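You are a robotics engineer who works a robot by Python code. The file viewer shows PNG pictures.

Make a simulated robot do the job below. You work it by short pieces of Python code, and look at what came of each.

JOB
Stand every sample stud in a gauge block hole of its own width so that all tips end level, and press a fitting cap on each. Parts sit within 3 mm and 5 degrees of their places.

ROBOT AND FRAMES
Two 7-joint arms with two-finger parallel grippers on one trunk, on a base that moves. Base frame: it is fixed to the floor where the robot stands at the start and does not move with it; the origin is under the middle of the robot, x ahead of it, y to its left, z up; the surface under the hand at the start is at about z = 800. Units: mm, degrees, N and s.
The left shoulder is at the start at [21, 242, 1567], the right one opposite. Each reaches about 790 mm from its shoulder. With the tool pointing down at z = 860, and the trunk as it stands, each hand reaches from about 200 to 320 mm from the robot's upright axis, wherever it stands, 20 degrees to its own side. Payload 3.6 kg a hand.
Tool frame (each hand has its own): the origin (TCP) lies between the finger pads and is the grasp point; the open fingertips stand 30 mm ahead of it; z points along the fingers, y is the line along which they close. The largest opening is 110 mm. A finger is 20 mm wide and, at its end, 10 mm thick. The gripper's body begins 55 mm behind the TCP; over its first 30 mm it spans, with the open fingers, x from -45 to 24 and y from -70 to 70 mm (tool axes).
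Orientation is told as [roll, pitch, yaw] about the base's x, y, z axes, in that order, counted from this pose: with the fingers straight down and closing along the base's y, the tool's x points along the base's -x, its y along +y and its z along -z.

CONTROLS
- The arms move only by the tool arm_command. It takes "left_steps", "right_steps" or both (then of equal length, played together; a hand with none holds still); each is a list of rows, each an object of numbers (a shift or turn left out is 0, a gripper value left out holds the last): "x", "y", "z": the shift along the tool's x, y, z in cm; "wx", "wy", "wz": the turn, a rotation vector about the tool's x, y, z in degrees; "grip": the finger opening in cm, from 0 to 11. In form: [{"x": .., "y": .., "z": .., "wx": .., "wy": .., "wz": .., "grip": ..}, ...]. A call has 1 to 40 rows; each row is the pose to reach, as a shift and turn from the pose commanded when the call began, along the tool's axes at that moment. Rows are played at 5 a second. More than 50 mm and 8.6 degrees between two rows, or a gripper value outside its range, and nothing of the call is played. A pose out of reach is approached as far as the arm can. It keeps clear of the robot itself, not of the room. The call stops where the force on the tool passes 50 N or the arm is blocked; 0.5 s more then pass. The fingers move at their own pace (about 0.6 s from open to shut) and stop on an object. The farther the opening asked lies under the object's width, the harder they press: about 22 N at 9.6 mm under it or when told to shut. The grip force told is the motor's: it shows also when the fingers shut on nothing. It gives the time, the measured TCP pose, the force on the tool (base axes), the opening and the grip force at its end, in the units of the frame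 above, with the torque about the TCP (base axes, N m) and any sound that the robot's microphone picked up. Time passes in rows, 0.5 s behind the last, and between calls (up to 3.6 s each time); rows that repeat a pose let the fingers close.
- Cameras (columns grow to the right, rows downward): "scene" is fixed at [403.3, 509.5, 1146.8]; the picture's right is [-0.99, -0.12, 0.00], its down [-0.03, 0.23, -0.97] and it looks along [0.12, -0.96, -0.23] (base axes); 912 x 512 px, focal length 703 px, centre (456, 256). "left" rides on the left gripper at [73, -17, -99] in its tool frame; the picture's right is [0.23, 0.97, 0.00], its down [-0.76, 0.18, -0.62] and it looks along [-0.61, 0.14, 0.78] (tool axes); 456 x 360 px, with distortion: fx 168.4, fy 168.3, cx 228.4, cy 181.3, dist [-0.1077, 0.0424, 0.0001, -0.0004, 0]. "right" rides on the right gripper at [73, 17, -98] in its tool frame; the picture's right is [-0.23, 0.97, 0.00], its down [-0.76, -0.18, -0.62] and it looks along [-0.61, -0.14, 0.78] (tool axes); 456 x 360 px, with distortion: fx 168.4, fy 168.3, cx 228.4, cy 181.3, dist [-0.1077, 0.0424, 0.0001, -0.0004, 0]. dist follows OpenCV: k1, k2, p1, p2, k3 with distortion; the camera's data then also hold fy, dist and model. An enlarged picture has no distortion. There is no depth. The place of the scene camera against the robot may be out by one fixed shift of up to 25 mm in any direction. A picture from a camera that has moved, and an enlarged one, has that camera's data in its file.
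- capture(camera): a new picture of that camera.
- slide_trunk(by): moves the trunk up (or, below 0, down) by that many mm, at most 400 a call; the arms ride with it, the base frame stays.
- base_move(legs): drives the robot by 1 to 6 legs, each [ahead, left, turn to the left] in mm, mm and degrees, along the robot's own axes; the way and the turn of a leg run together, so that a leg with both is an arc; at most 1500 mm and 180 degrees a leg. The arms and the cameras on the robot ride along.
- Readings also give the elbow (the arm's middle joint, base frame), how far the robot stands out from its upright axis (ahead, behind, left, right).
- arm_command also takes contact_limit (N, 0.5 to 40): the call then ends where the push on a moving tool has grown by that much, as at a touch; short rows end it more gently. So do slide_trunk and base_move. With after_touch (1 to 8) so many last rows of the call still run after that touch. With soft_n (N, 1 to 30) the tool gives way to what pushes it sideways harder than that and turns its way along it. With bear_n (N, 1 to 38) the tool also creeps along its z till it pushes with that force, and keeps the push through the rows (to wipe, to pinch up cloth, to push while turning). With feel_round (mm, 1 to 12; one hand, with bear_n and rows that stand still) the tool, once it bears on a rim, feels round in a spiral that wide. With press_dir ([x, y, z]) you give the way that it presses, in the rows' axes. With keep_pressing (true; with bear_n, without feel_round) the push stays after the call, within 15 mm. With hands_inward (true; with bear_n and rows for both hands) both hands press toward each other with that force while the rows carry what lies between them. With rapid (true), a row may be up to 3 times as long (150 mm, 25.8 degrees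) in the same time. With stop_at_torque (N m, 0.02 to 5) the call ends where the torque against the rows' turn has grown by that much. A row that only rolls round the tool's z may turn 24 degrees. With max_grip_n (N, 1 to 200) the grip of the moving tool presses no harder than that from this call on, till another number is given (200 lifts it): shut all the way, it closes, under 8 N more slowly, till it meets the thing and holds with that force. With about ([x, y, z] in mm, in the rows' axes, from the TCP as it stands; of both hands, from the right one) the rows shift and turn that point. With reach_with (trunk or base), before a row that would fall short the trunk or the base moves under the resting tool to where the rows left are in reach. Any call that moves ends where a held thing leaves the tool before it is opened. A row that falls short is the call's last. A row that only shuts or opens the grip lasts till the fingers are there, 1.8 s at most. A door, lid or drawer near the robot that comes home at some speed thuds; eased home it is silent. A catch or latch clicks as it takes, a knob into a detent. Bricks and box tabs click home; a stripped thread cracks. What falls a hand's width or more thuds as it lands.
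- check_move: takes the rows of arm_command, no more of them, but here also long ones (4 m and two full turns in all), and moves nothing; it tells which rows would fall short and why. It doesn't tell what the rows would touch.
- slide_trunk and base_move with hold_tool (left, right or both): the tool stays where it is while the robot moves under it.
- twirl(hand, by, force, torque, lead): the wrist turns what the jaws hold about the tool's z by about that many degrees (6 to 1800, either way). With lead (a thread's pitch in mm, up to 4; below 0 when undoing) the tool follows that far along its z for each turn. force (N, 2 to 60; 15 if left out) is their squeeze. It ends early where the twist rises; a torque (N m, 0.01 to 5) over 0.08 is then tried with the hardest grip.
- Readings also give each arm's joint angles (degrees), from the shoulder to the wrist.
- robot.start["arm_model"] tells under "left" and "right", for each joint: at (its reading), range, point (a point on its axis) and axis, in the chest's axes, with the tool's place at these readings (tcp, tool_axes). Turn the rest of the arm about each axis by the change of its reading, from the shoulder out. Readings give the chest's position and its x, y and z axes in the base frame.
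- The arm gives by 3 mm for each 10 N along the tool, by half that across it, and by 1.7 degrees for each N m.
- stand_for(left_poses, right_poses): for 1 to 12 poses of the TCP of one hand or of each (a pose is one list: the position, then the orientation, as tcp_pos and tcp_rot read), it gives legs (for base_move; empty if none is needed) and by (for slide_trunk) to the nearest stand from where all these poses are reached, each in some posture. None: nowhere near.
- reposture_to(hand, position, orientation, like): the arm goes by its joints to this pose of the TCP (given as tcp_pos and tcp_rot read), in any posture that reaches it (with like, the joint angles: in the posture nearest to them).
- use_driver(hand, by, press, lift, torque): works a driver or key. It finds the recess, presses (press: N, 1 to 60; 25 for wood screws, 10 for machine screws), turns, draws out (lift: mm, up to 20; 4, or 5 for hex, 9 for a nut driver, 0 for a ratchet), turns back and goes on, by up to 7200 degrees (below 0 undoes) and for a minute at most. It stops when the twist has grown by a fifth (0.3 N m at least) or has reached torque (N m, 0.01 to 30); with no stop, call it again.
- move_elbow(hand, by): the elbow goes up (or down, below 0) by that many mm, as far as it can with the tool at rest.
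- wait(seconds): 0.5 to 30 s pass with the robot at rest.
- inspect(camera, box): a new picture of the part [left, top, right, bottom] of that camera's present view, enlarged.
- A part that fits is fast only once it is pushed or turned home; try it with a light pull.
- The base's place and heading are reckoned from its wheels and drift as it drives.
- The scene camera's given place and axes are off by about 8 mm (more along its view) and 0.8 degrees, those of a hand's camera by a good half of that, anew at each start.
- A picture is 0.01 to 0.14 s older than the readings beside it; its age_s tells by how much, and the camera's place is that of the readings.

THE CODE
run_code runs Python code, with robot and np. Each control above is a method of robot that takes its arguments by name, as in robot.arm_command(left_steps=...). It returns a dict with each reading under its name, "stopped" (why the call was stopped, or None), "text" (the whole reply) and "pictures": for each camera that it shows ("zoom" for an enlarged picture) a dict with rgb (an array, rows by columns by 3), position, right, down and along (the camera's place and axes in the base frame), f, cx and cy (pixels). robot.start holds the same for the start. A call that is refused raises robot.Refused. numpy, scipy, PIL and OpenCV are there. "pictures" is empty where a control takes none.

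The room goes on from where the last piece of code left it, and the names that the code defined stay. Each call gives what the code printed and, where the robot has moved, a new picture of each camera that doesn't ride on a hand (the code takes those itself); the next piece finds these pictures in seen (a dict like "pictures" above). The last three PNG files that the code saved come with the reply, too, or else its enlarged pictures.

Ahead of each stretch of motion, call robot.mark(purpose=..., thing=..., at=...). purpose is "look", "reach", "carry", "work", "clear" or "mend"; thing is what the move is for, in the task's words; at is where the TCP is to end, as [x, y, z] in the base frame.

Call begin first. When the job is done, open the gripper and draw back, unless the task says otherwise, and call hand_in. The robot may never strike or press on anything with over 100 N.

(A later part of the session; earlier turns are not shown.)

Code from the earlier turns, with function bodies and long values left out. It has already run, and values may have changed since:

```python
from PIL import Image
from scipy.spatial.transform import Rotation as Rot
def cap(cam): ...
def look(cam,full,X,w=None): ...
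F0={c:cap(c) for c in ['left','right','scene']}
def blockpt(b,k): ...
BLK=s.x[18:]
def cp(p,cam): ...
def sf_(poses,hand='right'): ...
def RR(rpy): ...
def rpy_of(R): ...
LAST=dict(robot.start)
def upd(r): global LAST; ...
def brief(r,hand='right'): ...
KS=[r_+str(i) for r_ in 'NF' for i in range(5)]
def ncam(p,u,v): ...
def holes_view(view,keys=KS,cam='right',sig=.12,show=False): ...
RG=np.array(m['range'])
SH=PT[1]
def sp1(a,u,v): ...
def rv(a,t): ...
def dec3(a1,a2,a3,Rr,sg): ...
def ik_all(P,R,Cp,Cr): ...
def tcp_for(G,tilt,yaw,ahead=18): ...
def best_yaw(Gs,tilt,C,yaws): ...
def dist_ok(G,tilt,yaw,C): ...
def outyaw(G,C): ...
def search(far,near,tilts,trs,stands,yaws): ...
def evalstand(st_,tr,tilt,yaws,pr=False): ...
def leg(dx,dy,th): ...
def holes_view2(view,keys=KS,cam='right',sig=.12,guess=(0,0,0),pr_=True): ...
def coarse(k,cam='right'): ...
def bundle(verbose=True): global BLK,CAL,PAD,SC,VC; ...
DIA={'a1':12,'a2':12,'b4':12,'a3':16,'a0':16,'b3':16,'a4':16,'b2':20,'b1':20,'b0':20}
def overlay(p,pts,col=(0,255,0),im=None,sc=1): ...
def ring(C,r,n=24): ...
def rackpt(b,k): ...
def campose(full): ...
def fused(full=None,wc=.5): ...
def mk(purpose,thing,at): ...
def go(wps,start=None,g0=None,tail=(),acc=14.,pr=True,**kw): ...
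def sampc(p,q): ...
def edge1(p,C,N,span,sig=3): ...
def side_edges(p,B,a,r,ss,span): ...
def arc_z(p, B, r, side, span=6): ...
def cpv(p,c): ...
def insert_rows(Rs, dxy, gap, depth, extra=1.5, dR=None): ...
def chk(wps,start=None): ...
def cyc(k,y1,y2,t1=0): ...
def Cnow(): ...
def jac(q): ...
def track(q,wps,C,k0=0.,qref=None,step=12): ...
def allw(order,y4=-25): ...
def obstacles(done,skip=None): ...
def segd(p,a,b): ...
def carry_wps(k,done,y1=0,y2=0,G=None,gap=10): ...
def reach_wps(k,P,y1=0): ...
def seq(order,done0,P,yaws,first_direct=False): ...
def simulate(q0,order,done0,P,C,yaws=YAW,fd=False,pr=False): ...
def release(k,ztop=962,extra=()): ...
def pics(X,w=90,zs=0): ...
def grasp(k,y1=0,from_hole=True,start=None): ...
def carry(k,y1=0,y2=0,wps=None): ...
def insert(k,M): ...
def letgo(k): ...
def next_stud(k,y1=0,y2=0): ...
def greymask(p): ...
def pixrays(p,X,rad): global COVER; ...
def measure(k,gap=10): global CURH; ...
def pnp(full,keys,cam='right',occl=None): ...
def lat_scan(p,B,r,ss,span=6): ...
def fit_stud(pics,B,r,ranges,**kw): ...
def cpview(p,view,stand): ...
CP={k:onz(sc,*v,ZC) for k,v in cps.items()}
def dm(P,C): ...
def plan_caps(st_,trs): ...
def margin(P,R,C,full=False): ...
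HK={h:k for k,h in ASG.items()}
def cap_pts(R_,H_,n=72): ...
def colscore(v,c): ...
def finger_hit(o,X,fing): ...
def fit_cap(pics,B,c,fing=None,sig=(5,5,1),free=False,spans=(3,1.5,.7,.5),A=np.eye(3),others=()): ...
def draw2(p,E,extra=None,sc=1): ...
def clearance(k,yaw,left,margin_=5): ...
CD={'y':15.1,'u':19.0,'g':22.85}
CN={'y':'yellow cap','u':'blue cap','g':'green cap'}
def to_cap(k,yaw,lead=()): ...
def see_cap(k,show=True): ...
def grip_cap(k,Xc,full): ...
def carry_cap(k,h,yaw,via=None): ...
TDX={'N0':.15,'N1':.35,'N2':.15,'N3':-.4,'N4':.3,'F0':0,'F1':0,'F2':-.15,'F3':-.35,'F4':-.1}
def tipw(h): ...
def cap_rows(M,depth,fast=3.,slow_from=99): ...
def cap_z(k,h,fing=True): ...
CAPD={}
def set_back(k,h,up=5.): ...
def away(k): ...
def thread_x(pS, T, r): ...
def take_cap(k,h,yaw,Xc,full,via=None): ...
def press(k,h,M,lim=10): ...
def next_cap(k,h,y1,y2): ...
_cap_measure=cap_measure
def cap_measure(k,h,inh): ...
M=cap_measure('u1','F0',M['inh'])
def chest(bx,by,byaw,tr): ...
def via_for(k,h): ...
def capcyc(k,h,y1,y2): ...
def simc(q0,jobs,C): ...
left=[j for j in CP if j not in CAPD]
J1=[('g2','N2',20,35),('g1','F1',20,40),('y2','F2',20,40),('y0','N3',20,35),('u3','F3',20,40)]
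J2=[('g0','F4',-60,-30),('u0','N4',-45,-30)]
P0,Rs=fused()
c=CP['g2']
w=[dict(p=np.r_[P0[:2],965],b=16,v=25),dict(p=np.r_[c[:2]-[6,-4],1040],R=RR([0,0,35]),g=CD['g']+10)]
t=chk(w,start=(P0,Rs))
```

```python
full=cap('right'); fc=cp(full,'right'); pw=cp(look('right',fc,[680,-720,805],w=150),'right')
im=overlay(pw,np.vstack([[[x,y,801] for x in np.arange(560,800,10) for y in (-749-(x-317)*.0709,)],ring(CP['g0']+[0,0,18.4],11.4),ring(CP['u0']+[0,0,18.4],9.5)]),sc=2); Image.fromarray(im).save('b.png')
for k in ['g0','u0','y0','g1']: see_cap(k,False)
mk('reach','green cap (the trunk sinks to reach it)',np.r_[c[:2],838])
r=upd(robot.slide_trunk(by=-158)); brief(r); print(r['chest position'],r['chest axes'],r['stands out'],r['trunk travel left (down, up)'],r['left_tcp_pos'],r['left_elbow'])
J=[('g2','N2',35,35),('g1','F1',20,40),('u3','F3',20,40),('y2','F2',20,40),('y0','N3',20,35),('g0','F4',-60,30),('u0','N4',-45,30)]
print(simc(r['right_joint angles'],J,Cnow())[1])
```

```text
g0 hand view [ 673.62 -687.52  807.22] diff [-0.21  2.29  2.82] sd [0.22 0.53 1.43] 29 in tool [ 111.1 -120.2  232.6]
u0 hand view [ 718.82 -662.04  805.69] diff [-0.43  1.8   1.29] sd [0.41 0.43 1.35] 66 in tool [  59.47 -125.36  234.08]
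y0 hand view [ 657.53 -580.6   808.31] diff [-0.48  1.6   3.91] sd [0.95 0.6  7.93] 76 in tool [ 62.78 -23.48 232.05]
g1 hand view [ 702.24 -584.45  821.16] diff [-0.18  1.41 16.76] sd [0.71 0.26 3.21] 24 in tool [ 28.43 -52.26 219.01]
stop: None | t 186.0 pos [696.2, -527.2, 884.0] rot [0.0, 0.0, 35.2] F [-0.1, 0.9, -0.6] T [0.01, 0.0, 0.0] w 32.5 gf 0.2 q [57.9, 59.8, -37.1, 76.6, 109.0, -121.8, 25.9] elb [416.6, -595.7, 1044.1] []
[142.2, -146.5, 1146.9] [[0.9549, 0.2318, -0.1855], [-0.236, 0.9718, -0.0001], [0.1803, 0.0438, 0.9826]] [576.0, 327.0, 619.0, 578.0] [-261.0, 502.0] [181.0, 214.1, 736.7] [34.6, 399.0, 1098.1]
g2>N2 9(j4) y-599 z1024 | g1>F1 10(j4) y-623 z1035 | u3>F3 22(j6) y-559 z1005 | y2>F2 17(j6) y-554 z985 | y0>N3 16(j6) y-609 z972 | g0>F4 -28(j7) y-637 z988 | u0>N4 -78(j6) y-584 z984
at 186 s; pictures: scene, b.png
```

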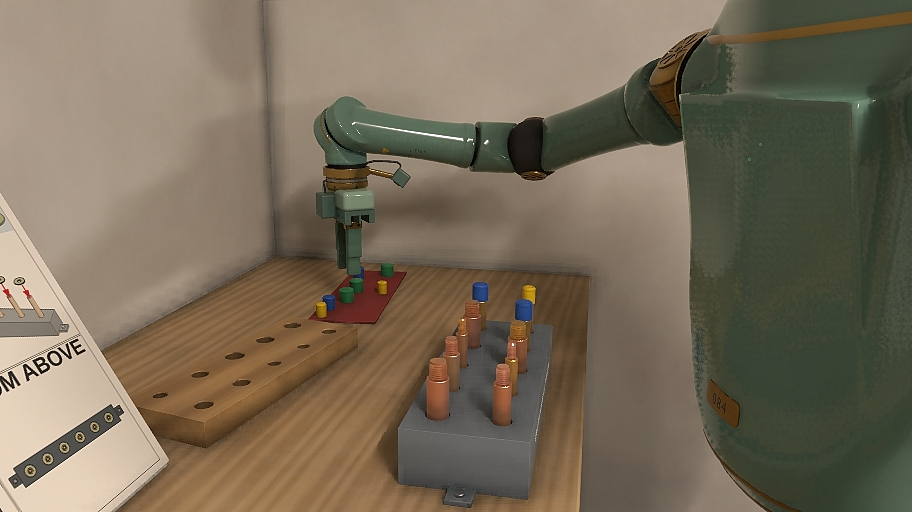

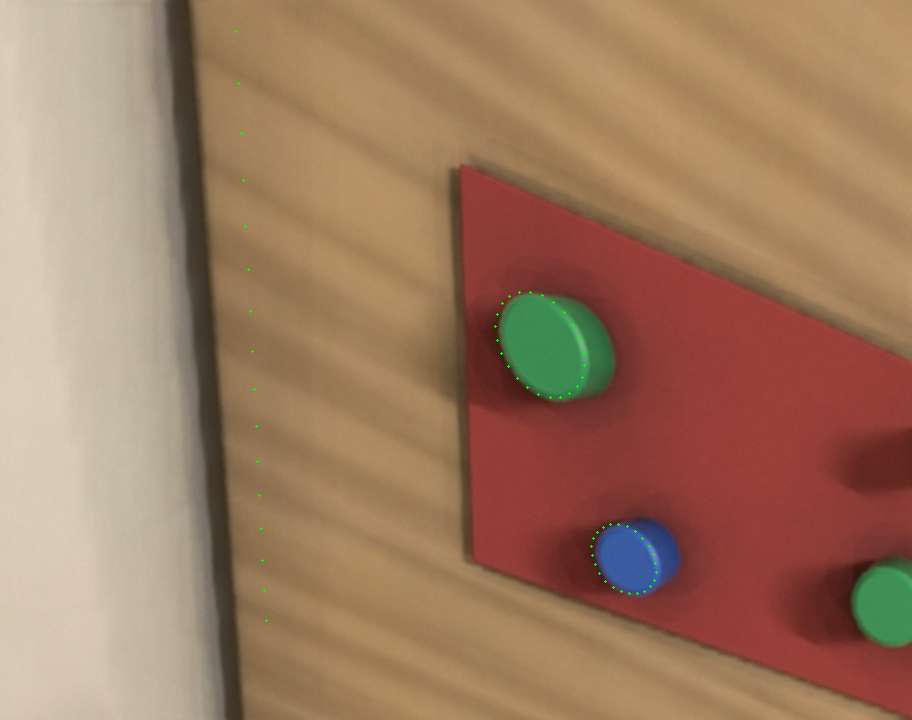

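```python
for k in ['g0','u0','y0','g1']: CP[k]=CP[k]+[-.3,1,0]
J=[('g2','N2',35,48),('g1','F1',20,42),('u3','F3',20,42),('y2','F2',20,42),('y0','N3',20,45),('g0','F4',0,42),('u0','N4',0,45)]
print(simc(LAST['right_joint angles'],J,Cnow())[1])
def to_cap(k,yaw,lead=()):
    c=CP[k]; P0,Rs=fused(); R=RR([0,0,yaw]); last=np.array(lead[-1]['p']) if lead else P0
    u=(c-last)[:2]; D=np.linalg.norm(u); u/=D
    w=list(lead)+([dict(p=np.r_[c[:2]-u*25,882],R=R,g=CD[k[0]]+10,b=22)] if D>40 else [])+[dict(p=np.r_[c[:2],863],v=22,R=R,g=CD[k[0]]+10)]
    t=chk(w+[dict(p=np.r_[c[:2],837])],start=(P0,Rs))
    if 'every row' not in t: print(t); return None
    mk('reach',CN[k[0]],np.r_[c[:2],838]); return go(w,start=(P0,Rs),acc=11)
def via2(k,h,y1,y2):
    v=via_for(k,h); v[1]['R']=RR([0,0,y1+(y2-y1)*.75]); return v
P0,Rs=fused(); H=blockpt(BLK,'N2')
print(chk([dict(p=np.r_[CP['g2'][:2],838]),dict(p=np.r_[CP['g2'][:2],888])]+via2('g2','N2',35,48)+[dict(p=np.r_[H[:2],960],R=RR([0,0,48])),dict(p=np.r_[H[:2],920])]))
```

```text
g2>N2 9(j4) y-599 z1024 | g1>F1 10(j4) y-620 z1027 | u3>F3 18(j6) y-556 z995 | y2>F2 14(j6) y-551 z973 | y0>N3 8(j6) y-603 z943 | g0>F4 -64(j6) y-557 z986 | u0>N4 -81(j6) y-488 z999
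every row is in reach
at 186 s; pictures: scene
```

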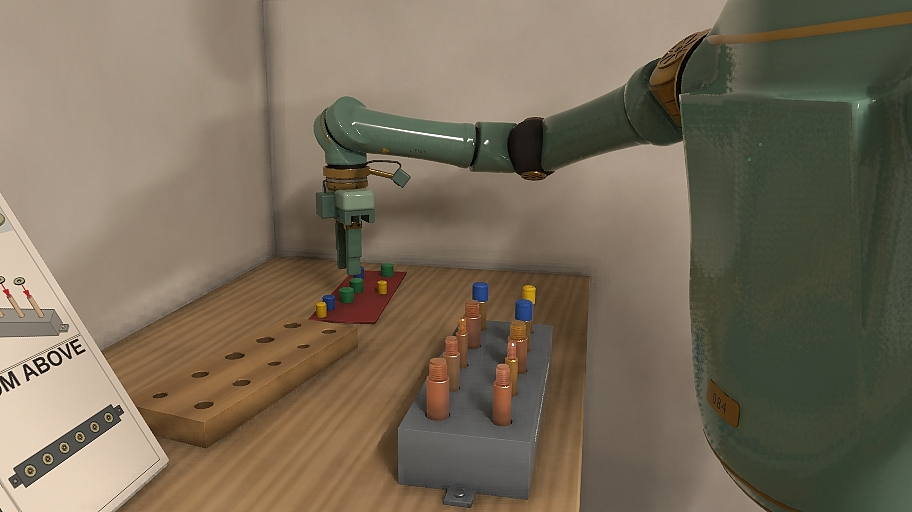

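```python
r=to_cap('g2',35)
Xc,full=see_cap('g2')
if np.linalg.norm(Xc-CP['g2'])<3: M=take_cap('g2','N2',48,Xc,full,via=via2('g2','N2',35,48))
```

```text
stop: None | t 187.1 pos [703.8, -531.9, 861.6] rot [0.0, 0.1, 35.2] F [-1.1, 0.3, 0.6] T [0.02, -0.02, 0.04] w 32.5 gf 0.0 q [56.8, 57.6, -36.5, 72.4, 104.9, -118.6, 21.4] elb [423.6, -589.5, 1034.5] []
g2 hand view [ 703.09 -530.55  805.61] diff [-0.9   1.26  1.21] sd [0.27 0.14 0.54] 51 in tool [ 0.71  0.83 56.58]
stop: None | t 188.7 pos [703.1, -532.7, 838.6] rot [0.0, 0.1, 35.2] F [0.0, 0.5, -0.4] T [-0.01, -0.04, 0.01] w 22.1 gf 21.8 q [54.3, 56.8, -36.2, 71.3, 101.9, -114.7, 18.7] elb [415.7, -585.9, 1025.6] []
held [ 0.61  0.73 32.31] [1.11 0.35 1.43] 25
stop: None | t 192.6 pos [420.2, -178.1, 945.6] rot [-0.4, -0.1, 47.8] F [0.0, 0.2, 0.0] T [0.0, 0.04, 0.02] w 22.4 gf 21.9 q [84.5, 31.0, -76.5, 135.4, 130.6, -130.3, 115.0] elb [514.8, -446.1, 1075.8] []
g2 N2 stud seen at [-0.86 -0.22] rb [-0.08] [0.04 0.1 ] | offset [0.31 2.19] hand only [-0.97  1.4 ] gap 4.63 5.57 sd [0.08 0.31 0.12] 36 thread -0.04 rpy [-0.34 -0.13 47.79]
at 193 s; pictures: scene, a.png
```

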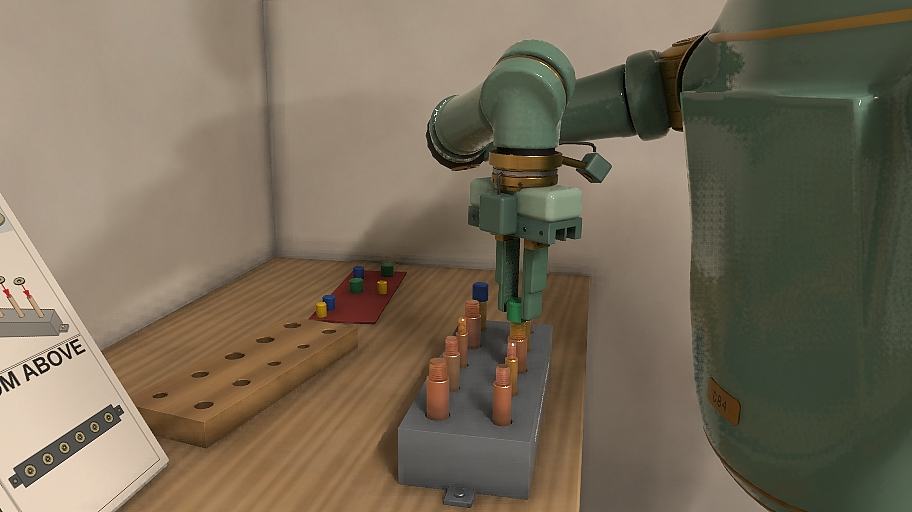

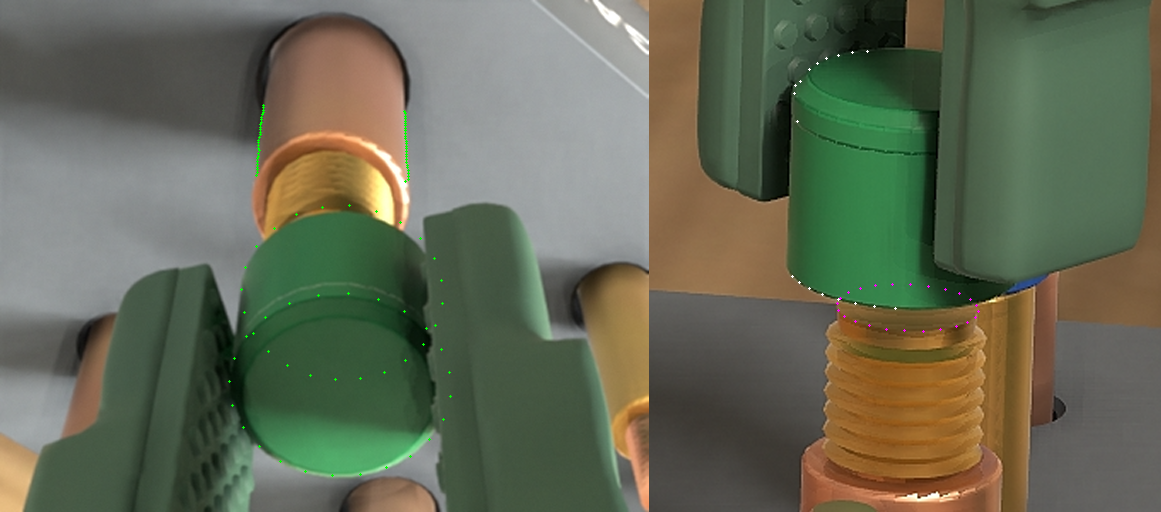

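```python
M=cap_measure('g2','N2',np.array([0,0,33.3]))
```

```text
g2 N2 stud seen at [-0.81 -0.21] rb [-0.09] [0.04 0.1 ] | offset [0.39 1.6 ] hand only [-0.03  1.34] gap 4.43 4.59 sd [0.08 0.31 0.12] 39 thread 0.0 rpy [-0.34 -0.13 47.79]
at 193 s; pictures: a.png
```

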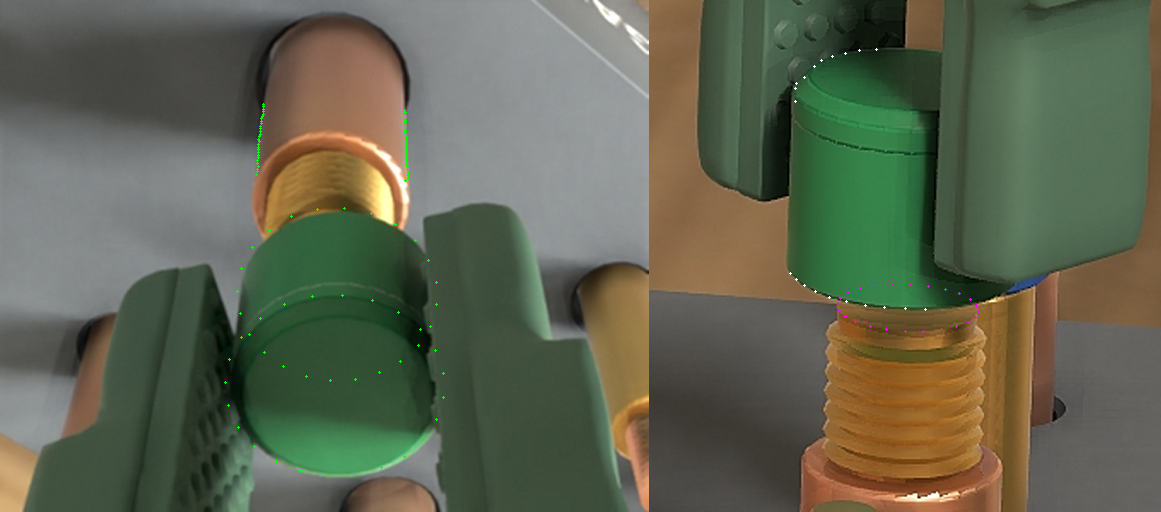

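```python
M['d']=np.array([.35,1.8])
press('g2','N2',M)
```

```text
stop: stopped in row 14 (right hand): the force on the tool changed by as much as was asked; the commanded pose now lies on the row's line, as far along as the tool got | t 196.1 pos [420.6, -179.9, 924.5] rot [-0.1, 0.1, 47.9] F [-1.3, -0.4, 1.7] T [-0.01, 0.01, -0.01] w 22.4 gf 21.8 q [80.8, 31.6, -77.4, 135.1, 126.2, -129.6, 112.9] elb [510.0, -449.1, 1055.0] [('heard', 'snap')]
on by 15.8 [  0.22   0.   -15.68]
stop: None | t 196.7 pos [418.6, -181.3, 928.7] rot [-0.1, 0.1, 47.8] F [0.7, -0.2, -1.6] T [-0.02, 0.01, 0.0] w 22.4 gf 21.7 q [81.6, 31.6, -77.5, 135.3, 126.8, -129.4, 113.3] elb [510.2, -449.2, 1060.8] []
pulled [  0.01   0.   -12.64]
at 197 s; pictures: scene, a.png
```

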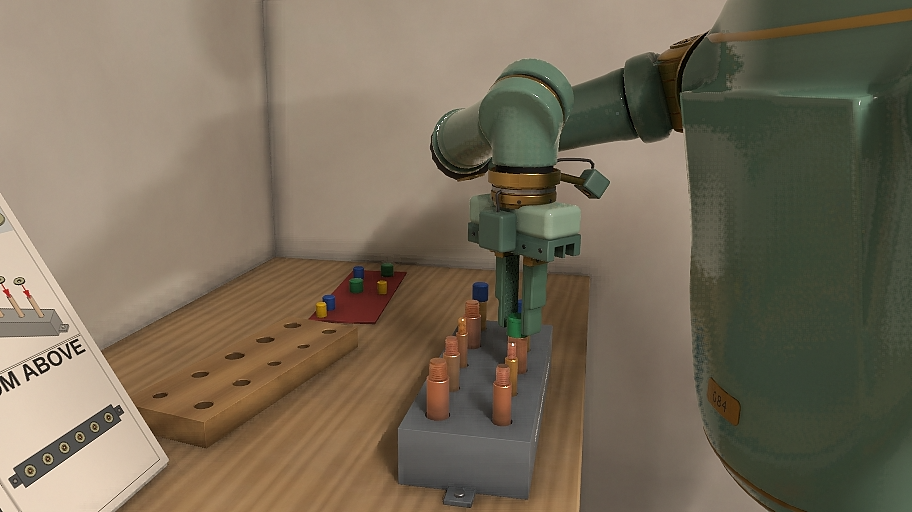

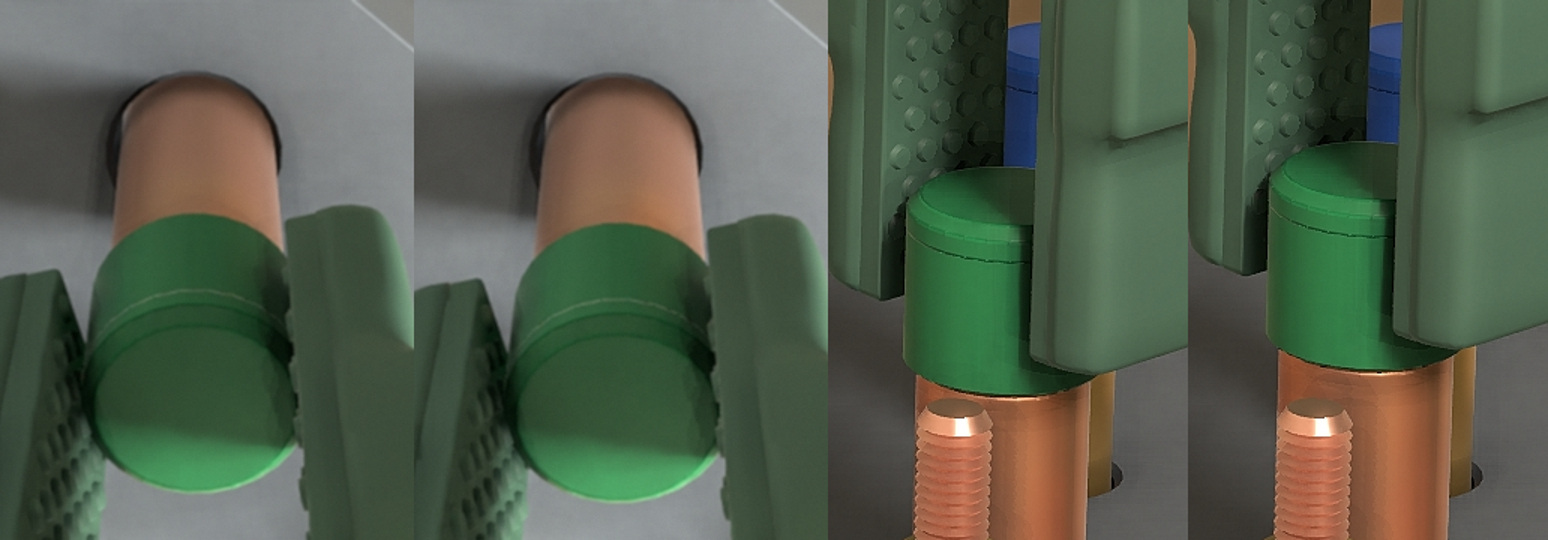

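```python
def away(k):
    P0,_=fused(); h=min(KS,key=lambda h:np.linalg.norm(blockpt(BLK,h)[:2]-P0[:2])); a=np.array(via_for(k,h)[1]['p'])
    w=[dict(p=np.r_[P0[:2],961],b=12,v=25),dict(p=a,b=45)]
    # keep the height until clear of the far row
    u=CP[k][:2]-a[:2]; u/=np.linalg.norm(u); w.append(dict(p=np.r_[a[:2]+u*70,945],b=40)); return w
def take_cap(k,h,yaw,Xc,full,via=None):
    r=grip_cap(k,Xc,full)
    f2=cap('right'); Pc,Rc=campose(f2); ph=cp(look('right',cp(f2,'right'),Pc+Rc@[0,0,25]),'right')
    x,sd,E=fit_cap([ph],Pc+Rc@[0,0,34],k[0],fing=(Pc,Rc,r['right_gripper_width']),sig=(3,.15,.6)); inh=Rc.T@(x[:3]-Pc); print('held',inh,sd,len(E[0]))
    inh[1]=np.clip(inh[1],-.1,.25)
    if sd[0]>.6: inh=np.array([0,.15,33.7])
    if r['stopped'] or abs(r['right_gripper_width']-(CD[k[0]]-.9))>1: print('grip odd'); pics(Xc,w=90); return None
    r=carry_cap(k,h,yaw,via)
    if r is None or r['stopped']: return None
    M=cap_measure(k,h,inh); M['inh']=inh; return M
def next_cap(k,h,y1,y2):
    left=[j for j in CP if j not in CAPD]; print('clearance',clearance(k,y1,left))
    H=blockpt(BLK,h); c=CP[k]
    t=chk(away(k)+[dict(p=np.r_[c[:2],880],R=RR([0,0,y1])),dict(p=np.r_[c[:2],837]),dict(p=np.r_[c[:2],888])]+via2(k,h,y1,y2)+[dict(p=np.r_[H[:2],960],R=RR([0,0,y2])),dict(p=np.r_[H[:2],920])])
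    if 'every row' not in t: print(t); return None
    r=to_cap(k,y1,away(k))
    if r is None or r['stopped']: return None
    Xc,full=see_cap(k)
    if np.linalg.norm(Xc-CP[k])>4: print('cap not where expected'); return None
    return take_cap(k,h,y2,Xc,full,via=via2(k,h,y1,y2))
set_back('g2','N2',4.2)
M=next_cap('g1','F1',20,42)
```

```text
stop: None | t 197.4 pos [421.8, -179.8, 925.2] rot [-0.2, 0.0, 47.9] F [-0.3, -1.2, 3.2] T [-0.04, -0.04, 0.02] w 22.4 gf 21.8 q [81.0, 31.6, -77.7, 135.3, 125.9, -129.4, 113.0] elb [508.7, -451.1, 1058.2] []
seated at [ -0.19   0.   -15.47]
clearance 22.9
stop: None | t 202.8 pos [702.5, -587.2, 862.1] rot [0.3, 0.0, 20.3] F [0.1, -0.3, 0.4] T [-0.02, 0.02, 0.03] w 33.7 gf 0.1 q [57.6, 61.0, -37.8, 65.0, 104.9, -113.8, 25.2] elb [414.3, -602.3, 1051.0] []
g1 hand view [ 702.4  -584.89  805.12] diff [ 0.28 -0.03  0.71] sd [0.35 0.11 0.7 ] 42 in tool [-0.07  0.45 57.44]
stop: None | t 204.4 pos [702.4, -584.2, 840.1] rot [-0.2, 0.2, 20.2] F [-0.6, 0.3, 1.0] T [0.03, -0.01, -0.02] w 22.5 gf 21.7 q [55.6, 59.7, -38.0, 64.0, 101.8, -110.2, 23.4] elb [415.2, -595.7, 1039.5] []
held [-0.    0.11 34.06] [0.22 0.12 0.33] 30
stop: None | t 208.0 pos [474.2, -238.7, 946.4] rot [-0.2, 0.0, 41.8] F [0.5, 0.8, -0.6] T [0.01, -0.01, -0.04] w 22.5 gf 22.1 q [78.6, 45.4, -67.5, 133.6, 131.9, -132.9, 105.1] elb [484.1, -520.0, 1065.1] []
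g1 F1 stud seen at [-0.19 -0.96] rb [-0.07] [0.04 0.08] | offset [0.2  1.65] hand only [0.89 1.99] gap 6.57 4.95 sd [0.08 0.3  0.1 ] 34 thread -0.1 rpy [-0.09 -0.01 41.75]
at 208 s; pictures: scene, a.png
```

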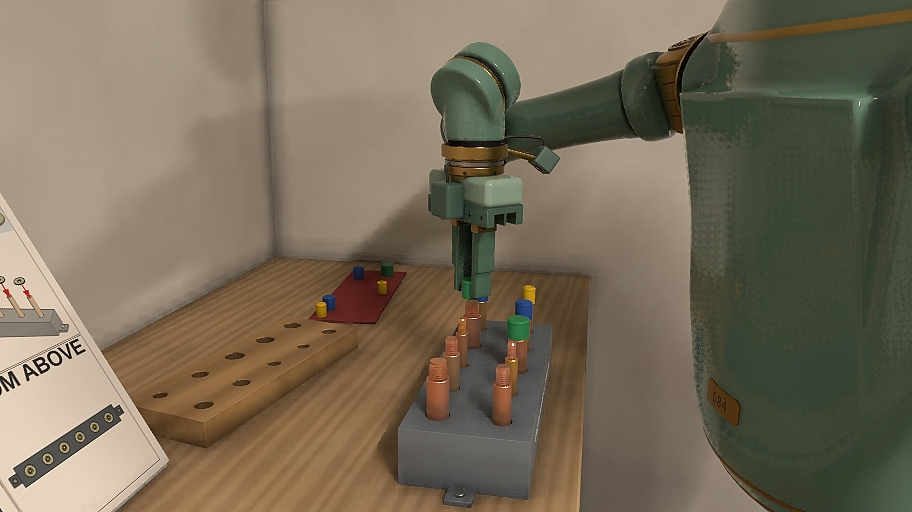

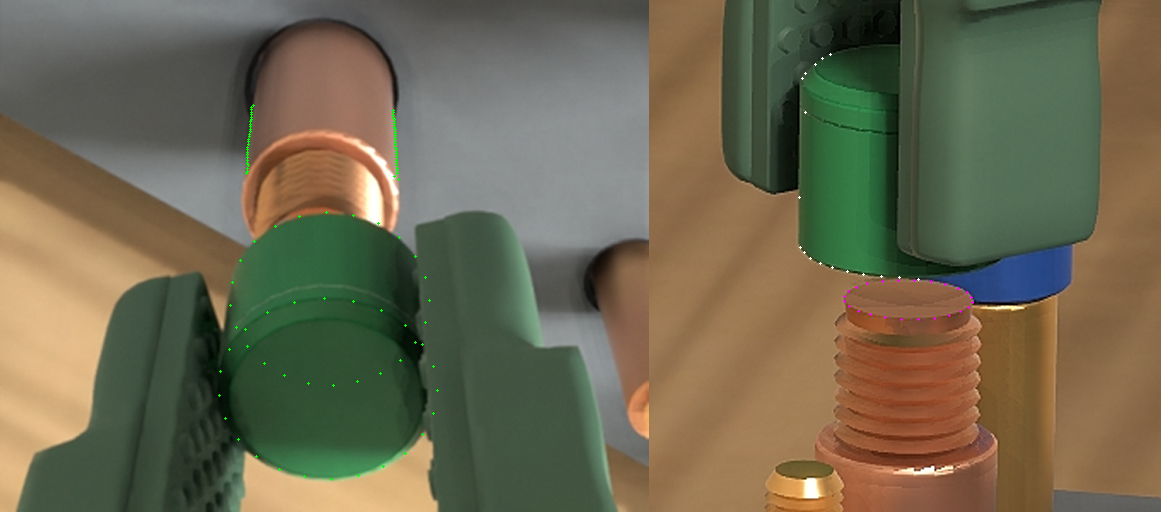

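```python
press('g1','F1',M)
```

```text
stop: stopped in row 14 (right hand): the force on the tool changed by as much as was asked; the commanded pose now lies on the row's line, as far along as the tool got | t 211.5 pos [476.0, -241.2, 924.0] rot [-0.2, 0.1, 41.9] F [-1.2, -1.7, 2.6] T [-0.06, 0.02, 0.01] w 22.5 gf 21.9 q [74.3, 45.6, -67.7, 133.2, 126.7, -131.8, 102.7] elb [477.5, -522.9, 1048.2] [('heard', 'snap')]
on by 15.3 [  0.55   0.   -15.61]
stop: None | t 212.2 pos [476.0, -240.7, 926.1] rot [-0.2, 0.1, 41.8] F [-1.3, -0.8, -2.0] T [-0.03, 0.0, -0.03] w 22.5 gf 21.9 q [74.9, 45.6, -67.8, 133.3, 127.2, -131.8, 102.9] elb [478.6, -520.2, 1051.2] []
pulled [  0.91   0.   -13.39]
at 212 s; pictures: scene, a.png
```

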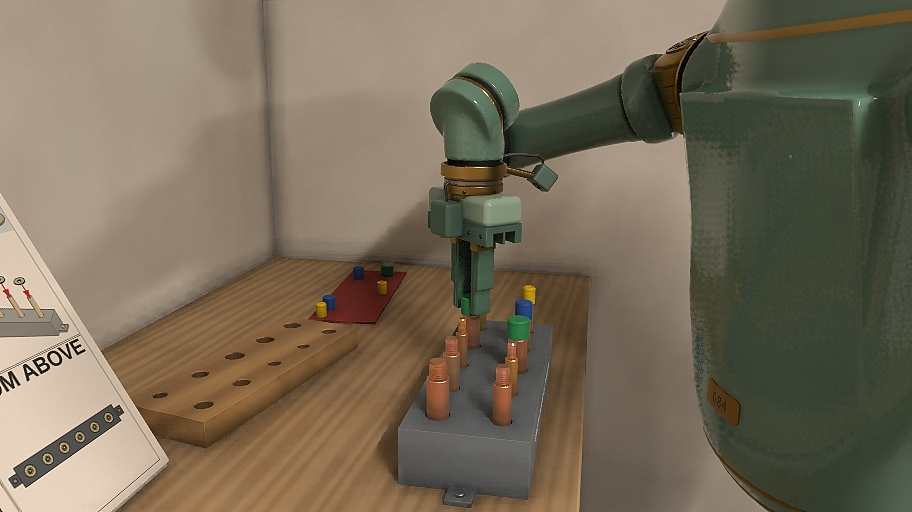

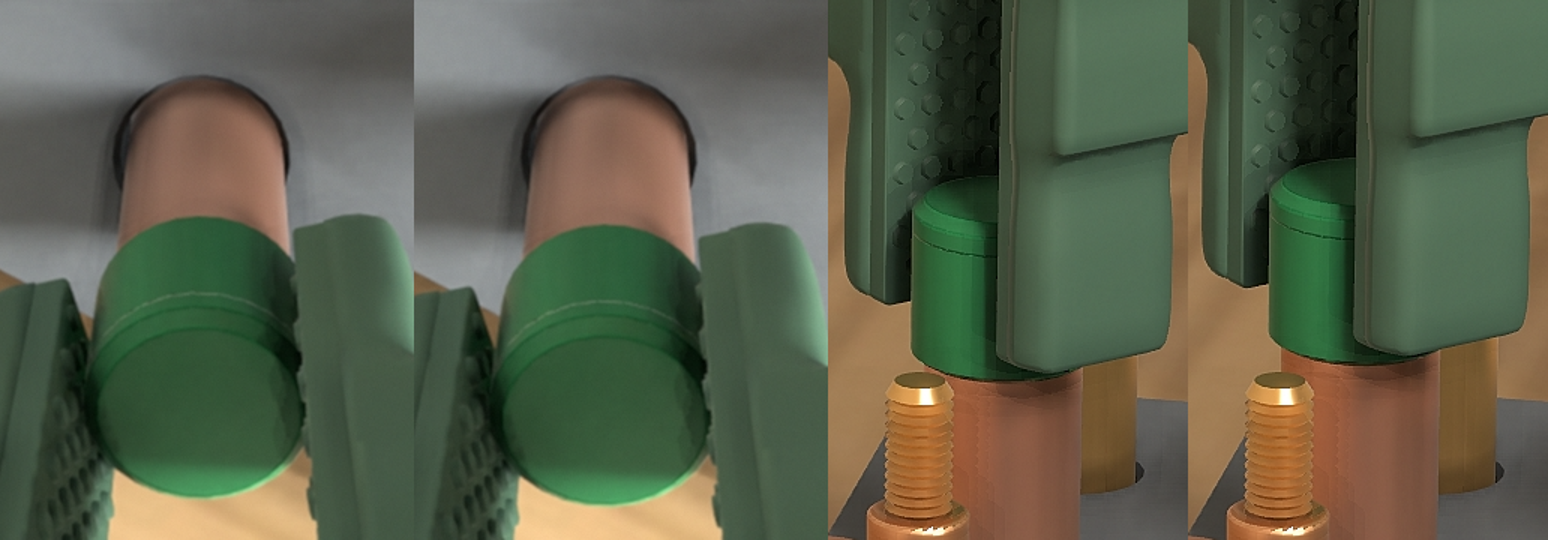

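```python
set_back('g1','F1',4.0)
M=next_cap('y0','F2',25,42)
```

```text
stop: None | t 212.9 pos [476.7, -243.1, 924.2] rot [-0.2, 0.0, 41.8] F [-0.5, -0.7, 2.7] T [-0.04, 0.01, 0.03] w 22.5 gf 21.4 q [74.4, 45.6, -67.7, 133.2, 126.5, -131.6, 102.5] elb [476.0, -521.6, 1050.6] []
seated at [  0.73   0.   -15.55]
clearance 68.1
stop: None | t 217.1 pos [657.0, -583.4, 863.5] rot [0.1, 0.3, 25.2] F [-0.8, 0.6, 0.0] T [0.03, 0.0, -0.02] w 24.9 gf 0.0 q [47.9, 70.9, -37.0, 80.8, 109.9, -109.1, 25.9] elb [374.8, -637.7, 1064.4] []
y0 hand view [ 658.66 -582.01  805.03] diff [ 0.94 -0.81  0.63] sd [0.36 0.09 0.67] 96 in tool [-0.86  0.53 57.83]
stop: None | t 218.7 pos [659.1, -581.3, 838.9] rot [-0.1, 0.0, 25.3] F [0.3, 0.0, -0.3] T [-0.02, 0.01, -0.03] w 14.0 gf 21.8 q [45.7, 69.2, -37.1, 79.3, 106.3, -104.8, 23.5] elb [374.4, -630.6, 1053.0] []
held [ 0.52 -0.23 34.07] [0.26 0.08 0.4 ] 43
stop: None | t 222.4 pos [480.1, -181.8, 947.0] rot [0.0, -0.3, 41.6] F [-0.1, -0.3, -0.2] T [0.0, -0.02, 0.03] w 14.0 gf 21.5 q [82.2, 34.1, -71.6, 126.0, 130.5, -132.6, 109.2] elb [511.1, -460.8, 1066.1] []
y0 F2 stud seen at [ 0.62 -0.4 ] rb [-0.1] [0.04 0.07] | offset [0.29 1.14] hand only [1.59 1.78] gap 9.03 5.97 sd [0.07 0.3  0.12] 48 thread 0.0 rpy [ 0.07 -0.3  41.52]
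at 222 s; pictures: scene, a.png
```

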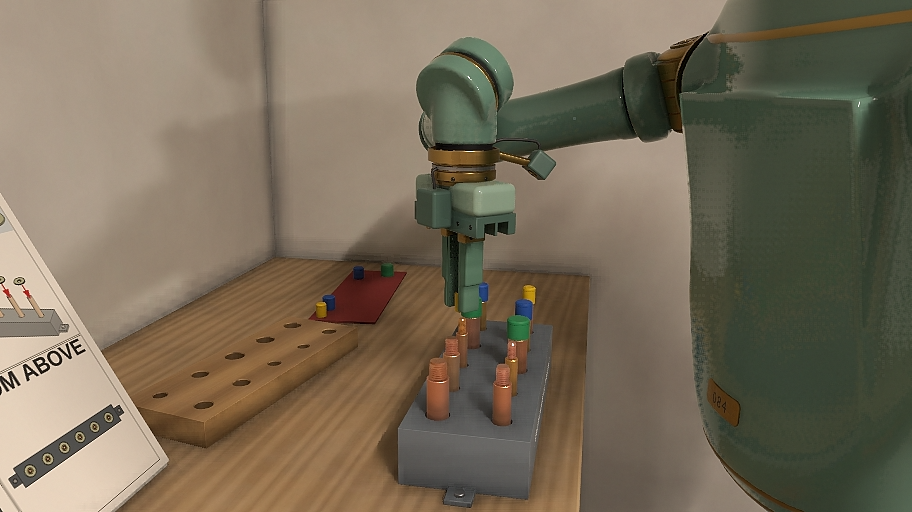

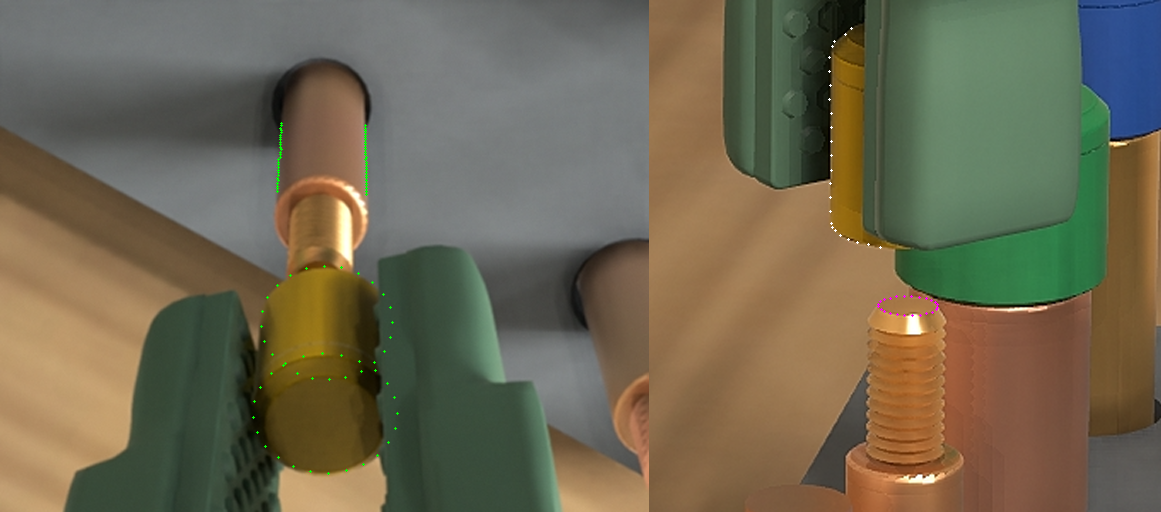

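```python
M['gap']=8.3
press('y0','F2',M)
```

```text
stop: None | t 225.4 pos [479.4, -183.6, 924.3] rot [-0.1, -0.2, 41.8] F [0.7, 0.3, 10.0] T [0.0, -0.04, 0.02] w 14.0 gf 22.3 q [77.0, 34.0, -70.9, 125.8, 126.0, -133.4, 107.7] elb [504.3, -464.6, 1044.2] [('heard', 'snap')]
on by 14.5 [ -0.15  -0.   -15.45]
stop: None | t 226.0 pos [479.1, -183.0, 923.1] rot [-0.1, -0.1, 41.8] F [0.5, 2.0, 1.5] T [0.08, -0.05, -0.01] w 14.0 gf 21.9 q [77.2, 34.2, -71.0, 126.0, 126.1, -133.3, 107.8] elb [502.5, -465.3, 1045.9] []
pulled [ -0.49  -0.   -15.21]
at 226 s; pictures: scene, a.png
```

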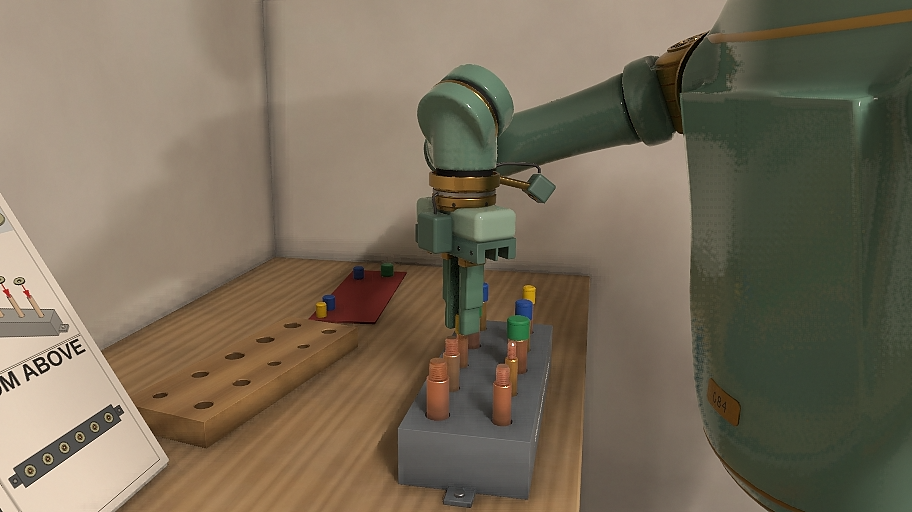

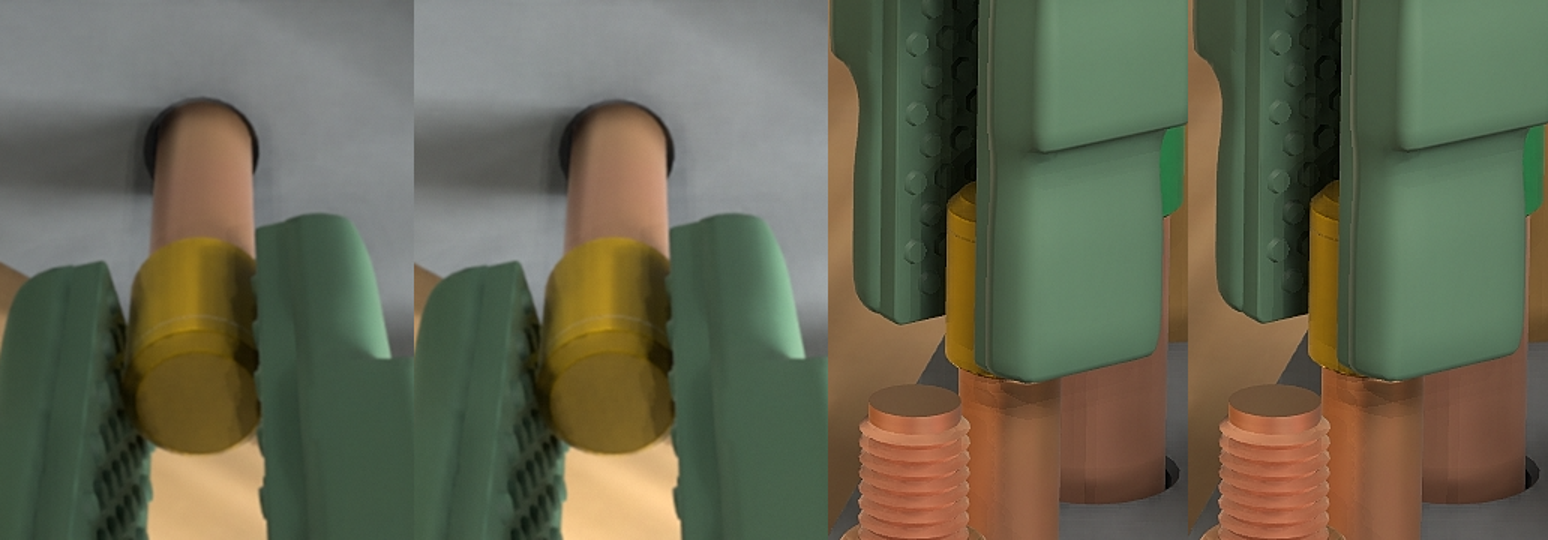

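```python
def pull(k,h,M,up):
    z1,pS1,_=cap_z(k,h); h1=look('right',cp(cap('right'),'right'),M['T']+[0,0,-22])
    r=upd(robot.arm_command(right_steps=[dict(z=-up*.05),dict(z=-up*.1)])); brief(r)
    z2,pS2,_=cap_z(k,h); h2=look('right',cp(cap('right'),'right'),M['T']+[0,0,-22]); print('seated',z1,'pulled',z2)
    Image.fromarray(np.hstack([h1['rgb'][:,90:366],h2['rgb'][:,90:366]]+[p_['rgb'][76:436,336:576] for p_ in (pS1,pS2)])).resize((1548,540),Image.BICUBIC).save('a.png')
    return z2[2]-z1[2]
def press(k,h,M,lim=10):
    mk('work',CN[k[0]]+', pressed home on its stud and tried with a light pull',M['T']+[0,0,19])
    r=upd(robot.arm_command(right_steps=cap_rows(M,21,fast=3.,slow_from=11),contact_limit=lim)); brief(r)
    on=M['P'][2]-fused()[0][2]-M['gap']; print('on by',round(on,1))
    if not('snap' in str(r.get('heard')) and on>12.5):
        print('NOT SEATED?'); pics(M['T']+[0,0,-5],w=76); return None
    return pull(k,h,M,4+.45*max(r['right_ft_force'][2],0))
UP=pull('y0','F2',M,3.5)
```

```text
stop: None | t 226.6 pos [479.5, -184.3, 925.6] rot [-0.2, -0.1, 41.8] F [2.6, -0.3, -1.2] T [0.03, -0.09, -0.03] w 14.0 gf 22.3 q [77.9, 34.1, -71.3, 126.0, 126.7, -133.2, 108.1] elb [505.7, -462.8, 1046.7] []
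seated [ -0.49  -0.   -15.21] pulled [ -0.74  -0.   -12.73]
at 227 s; pictures: scene, a.png
```

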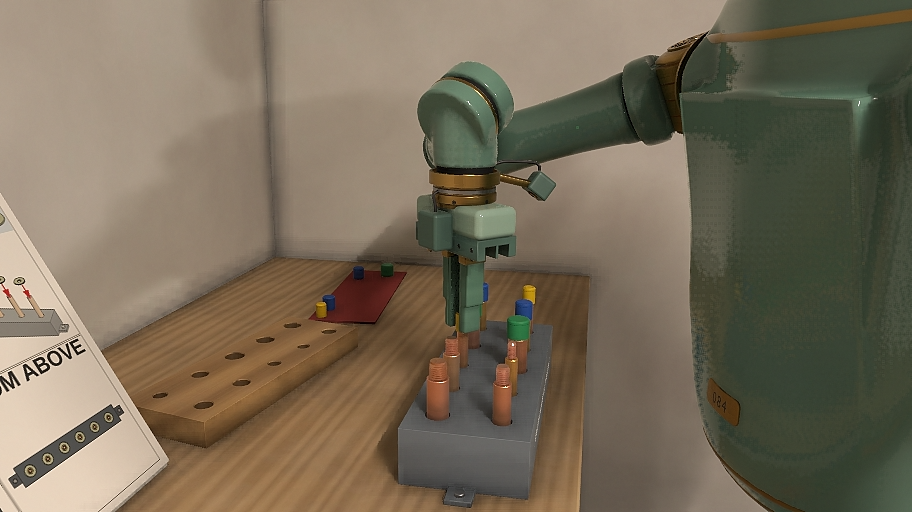

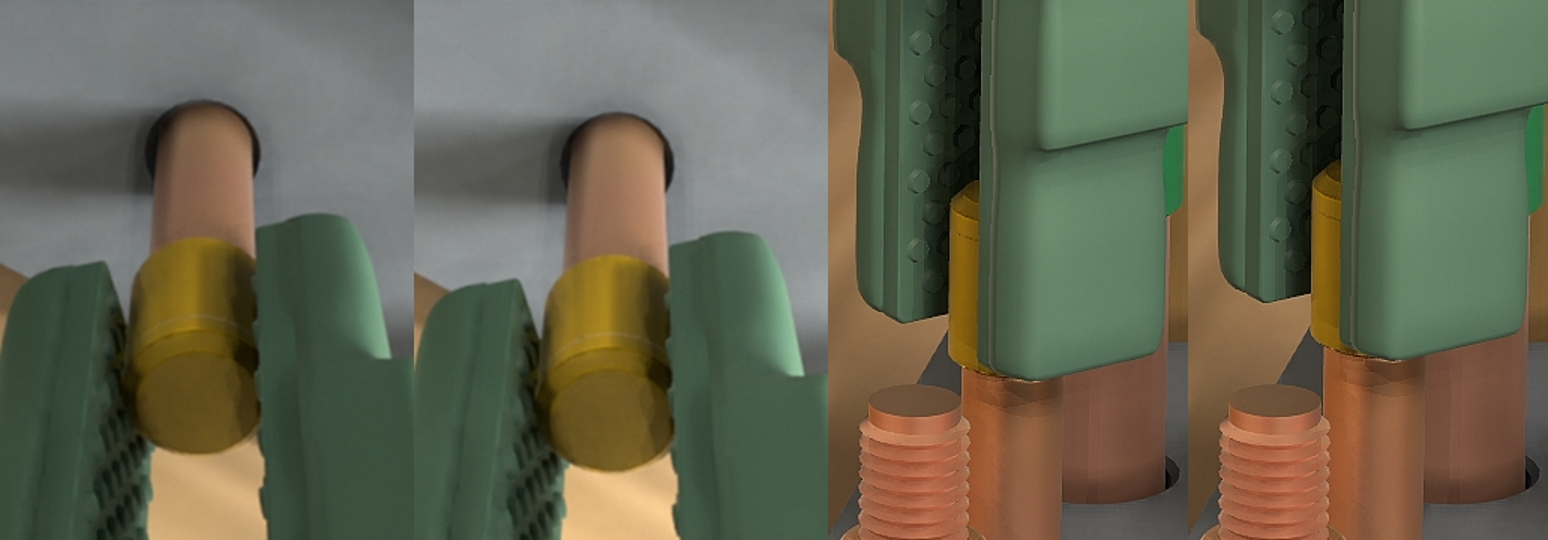

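```python
set_back('y0','F2',UP+1.2)
C=Cnow(); q0,_,_=track(LAST['right_joint angles'],away('y2'),C)
for J in [[('y2','N3',60,48),('u0','F3',0,42),('g0','F4',0,42),('u3','N4',30,45)],[('y2','N3',60,48),('u3','F3',30,42),('g0','F4',0,42),('u0','N4',0,45)]]:
    print(simc(q0,J,C)[1])
M=next_cap('y2','N3',60,48)
```

```text
stop: None | t 227.2 pos [479.6, -184.2, 921.7] rot [-0.1, -0.2, 41.8] F [2.3, 0.8, 1.1] T [0.06, -0.11, -0.04] w 14.0 gf 21.5 q [77.3, 34.3, -71.2, 126.1, 125.9, -133.0, 107.7] elb [501.6, -465.0, 1045.3] []
seated at [ -0.24   0.   -15.28]
y2>N3 19(j4) y-542 z987 | u0>F3 14(j4) y-618 z1026 | g0>F4 10(j6) y-631 z1008 | u3>N4 -49(j6) y-523 z946
y2>N3 19(j4) y-542 z987 | u3>F3 26(j6) y-561 z1013 | g0>F4 17(j6) y-639 z1021 | u0>N4 6(j6) y-595 z1004
clearance 11.5
stop: None | t 231.2 pos [723.4, -454.1, 864.0] rot [-0.3, 0.2, 60.0] F [-0.1, 0.7, -0.3] T [0.01, -0.02, 0.01] w 25.2 gf 0.1 q [56.5, 43.2, -26.6, 72.8, 99.0, -132.4, 8.8] elb [448.2, -530.1, 996.9] []
y2 hand view [ 719.74 -453.62  805.57] diff [-0.66  0.96  1.17] sd [0.26 0.27 0.71] 96 in tool [ 1.08  2.25 59.69]
stop: None | t 232.8 pos [720.9, -454.7, 840.8] rot [0.0, -0.3, 59.9] F [0.3, -0.7, -0.2] T [0.02, 0.04, 0.01] w 14.5 gf 21.2 q [53.7, 42.3, -25.8, 71.7, 94.9, -127.7, 4.8] elb [443.3, -528.3, 988.6] []
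held [-0.27 -0.19 35.41] [0.27 0.25 0.55] 47
stop: None | t 236.7 pos [421.5, -121.9, 944.2] rot [-0.2, 0.0, 48.2] F [0.0, 0.6, -1.0] T [0.0, -0.01, -0.02] w 14.5 gf 21.3 q [86.0, 20.3, -78.6, 125.7, 129.0, -129.6, 115.4] elb [524.8, -386.3, 1076.3] []
y2 N3 stud seen at [-0.36 -1.63] rb [-0.19] [0.05 0.09] | offset [-2.6   0.41] hand only [-1.08  1.36] gap 4.16 2.75 sd [0.06 0.3  0.12] 68 thread -0.04 rpy [-0.16 -0.01 48.18]
at 237 s; pictures: scene, a.png
```

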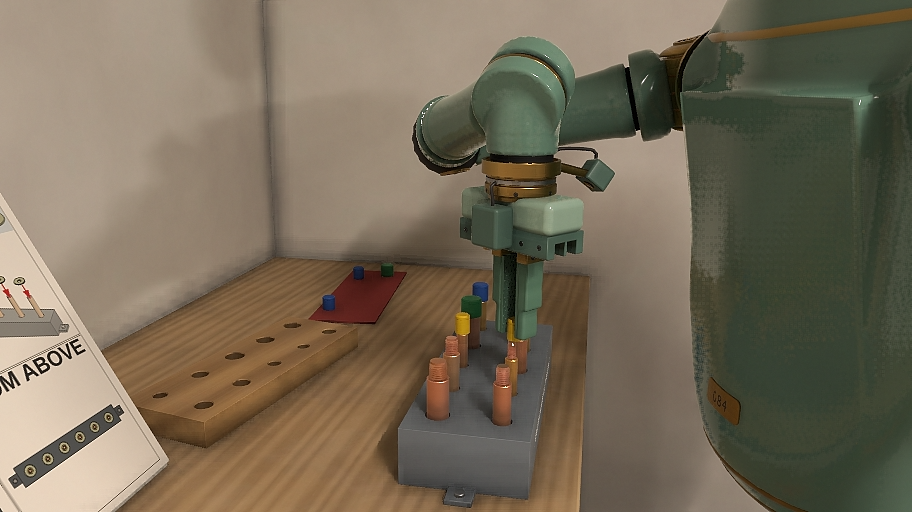

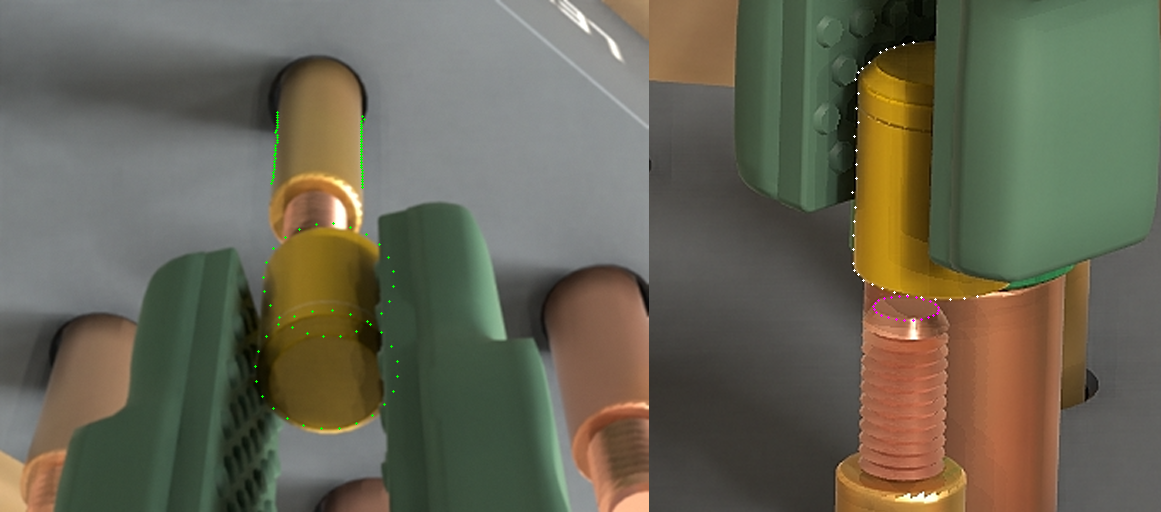

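```python
UP=press('y2','N3',M)
```

```text
stop: stopped in row 15 (right hand): the force on the tool changed by as much as was asked; the commanded pose now lies on the row's line, as far along as the tool got | t 240.2 pos [425.3, -122.0, 926.2] rot [-0.2, -0.1, 48.2] F [-0.1, -0.7, 2.6] T [-0.01, 0.01, 0.01] w 14.5 gf 21.2 q [82.1, 20.6, -78.6, 125.1, 125.6, -130.7, 114.3] elb [517.2, -390.0, 1052.1] [('heard', 'snap')]
on by 14.4
stop: None | t 240.9 pos [425.3, -123.5, 930.4] rot [-0.2, -0.1, 48.2] F [-0.7, 0.0, -0.5] T [0.04, 0.03, -0.01] w 14.5 gf 21.1 q [83.1, 20.7, -78.5, 125.3, 126.6, -130.5, 114.5] elb [520.3, -386.8, 1058.2] []
seated [  0.78  -0.   -15.45] pulled [  0.69  -0.   -11.79]
at 241 s; pictures: scene, a.png
```

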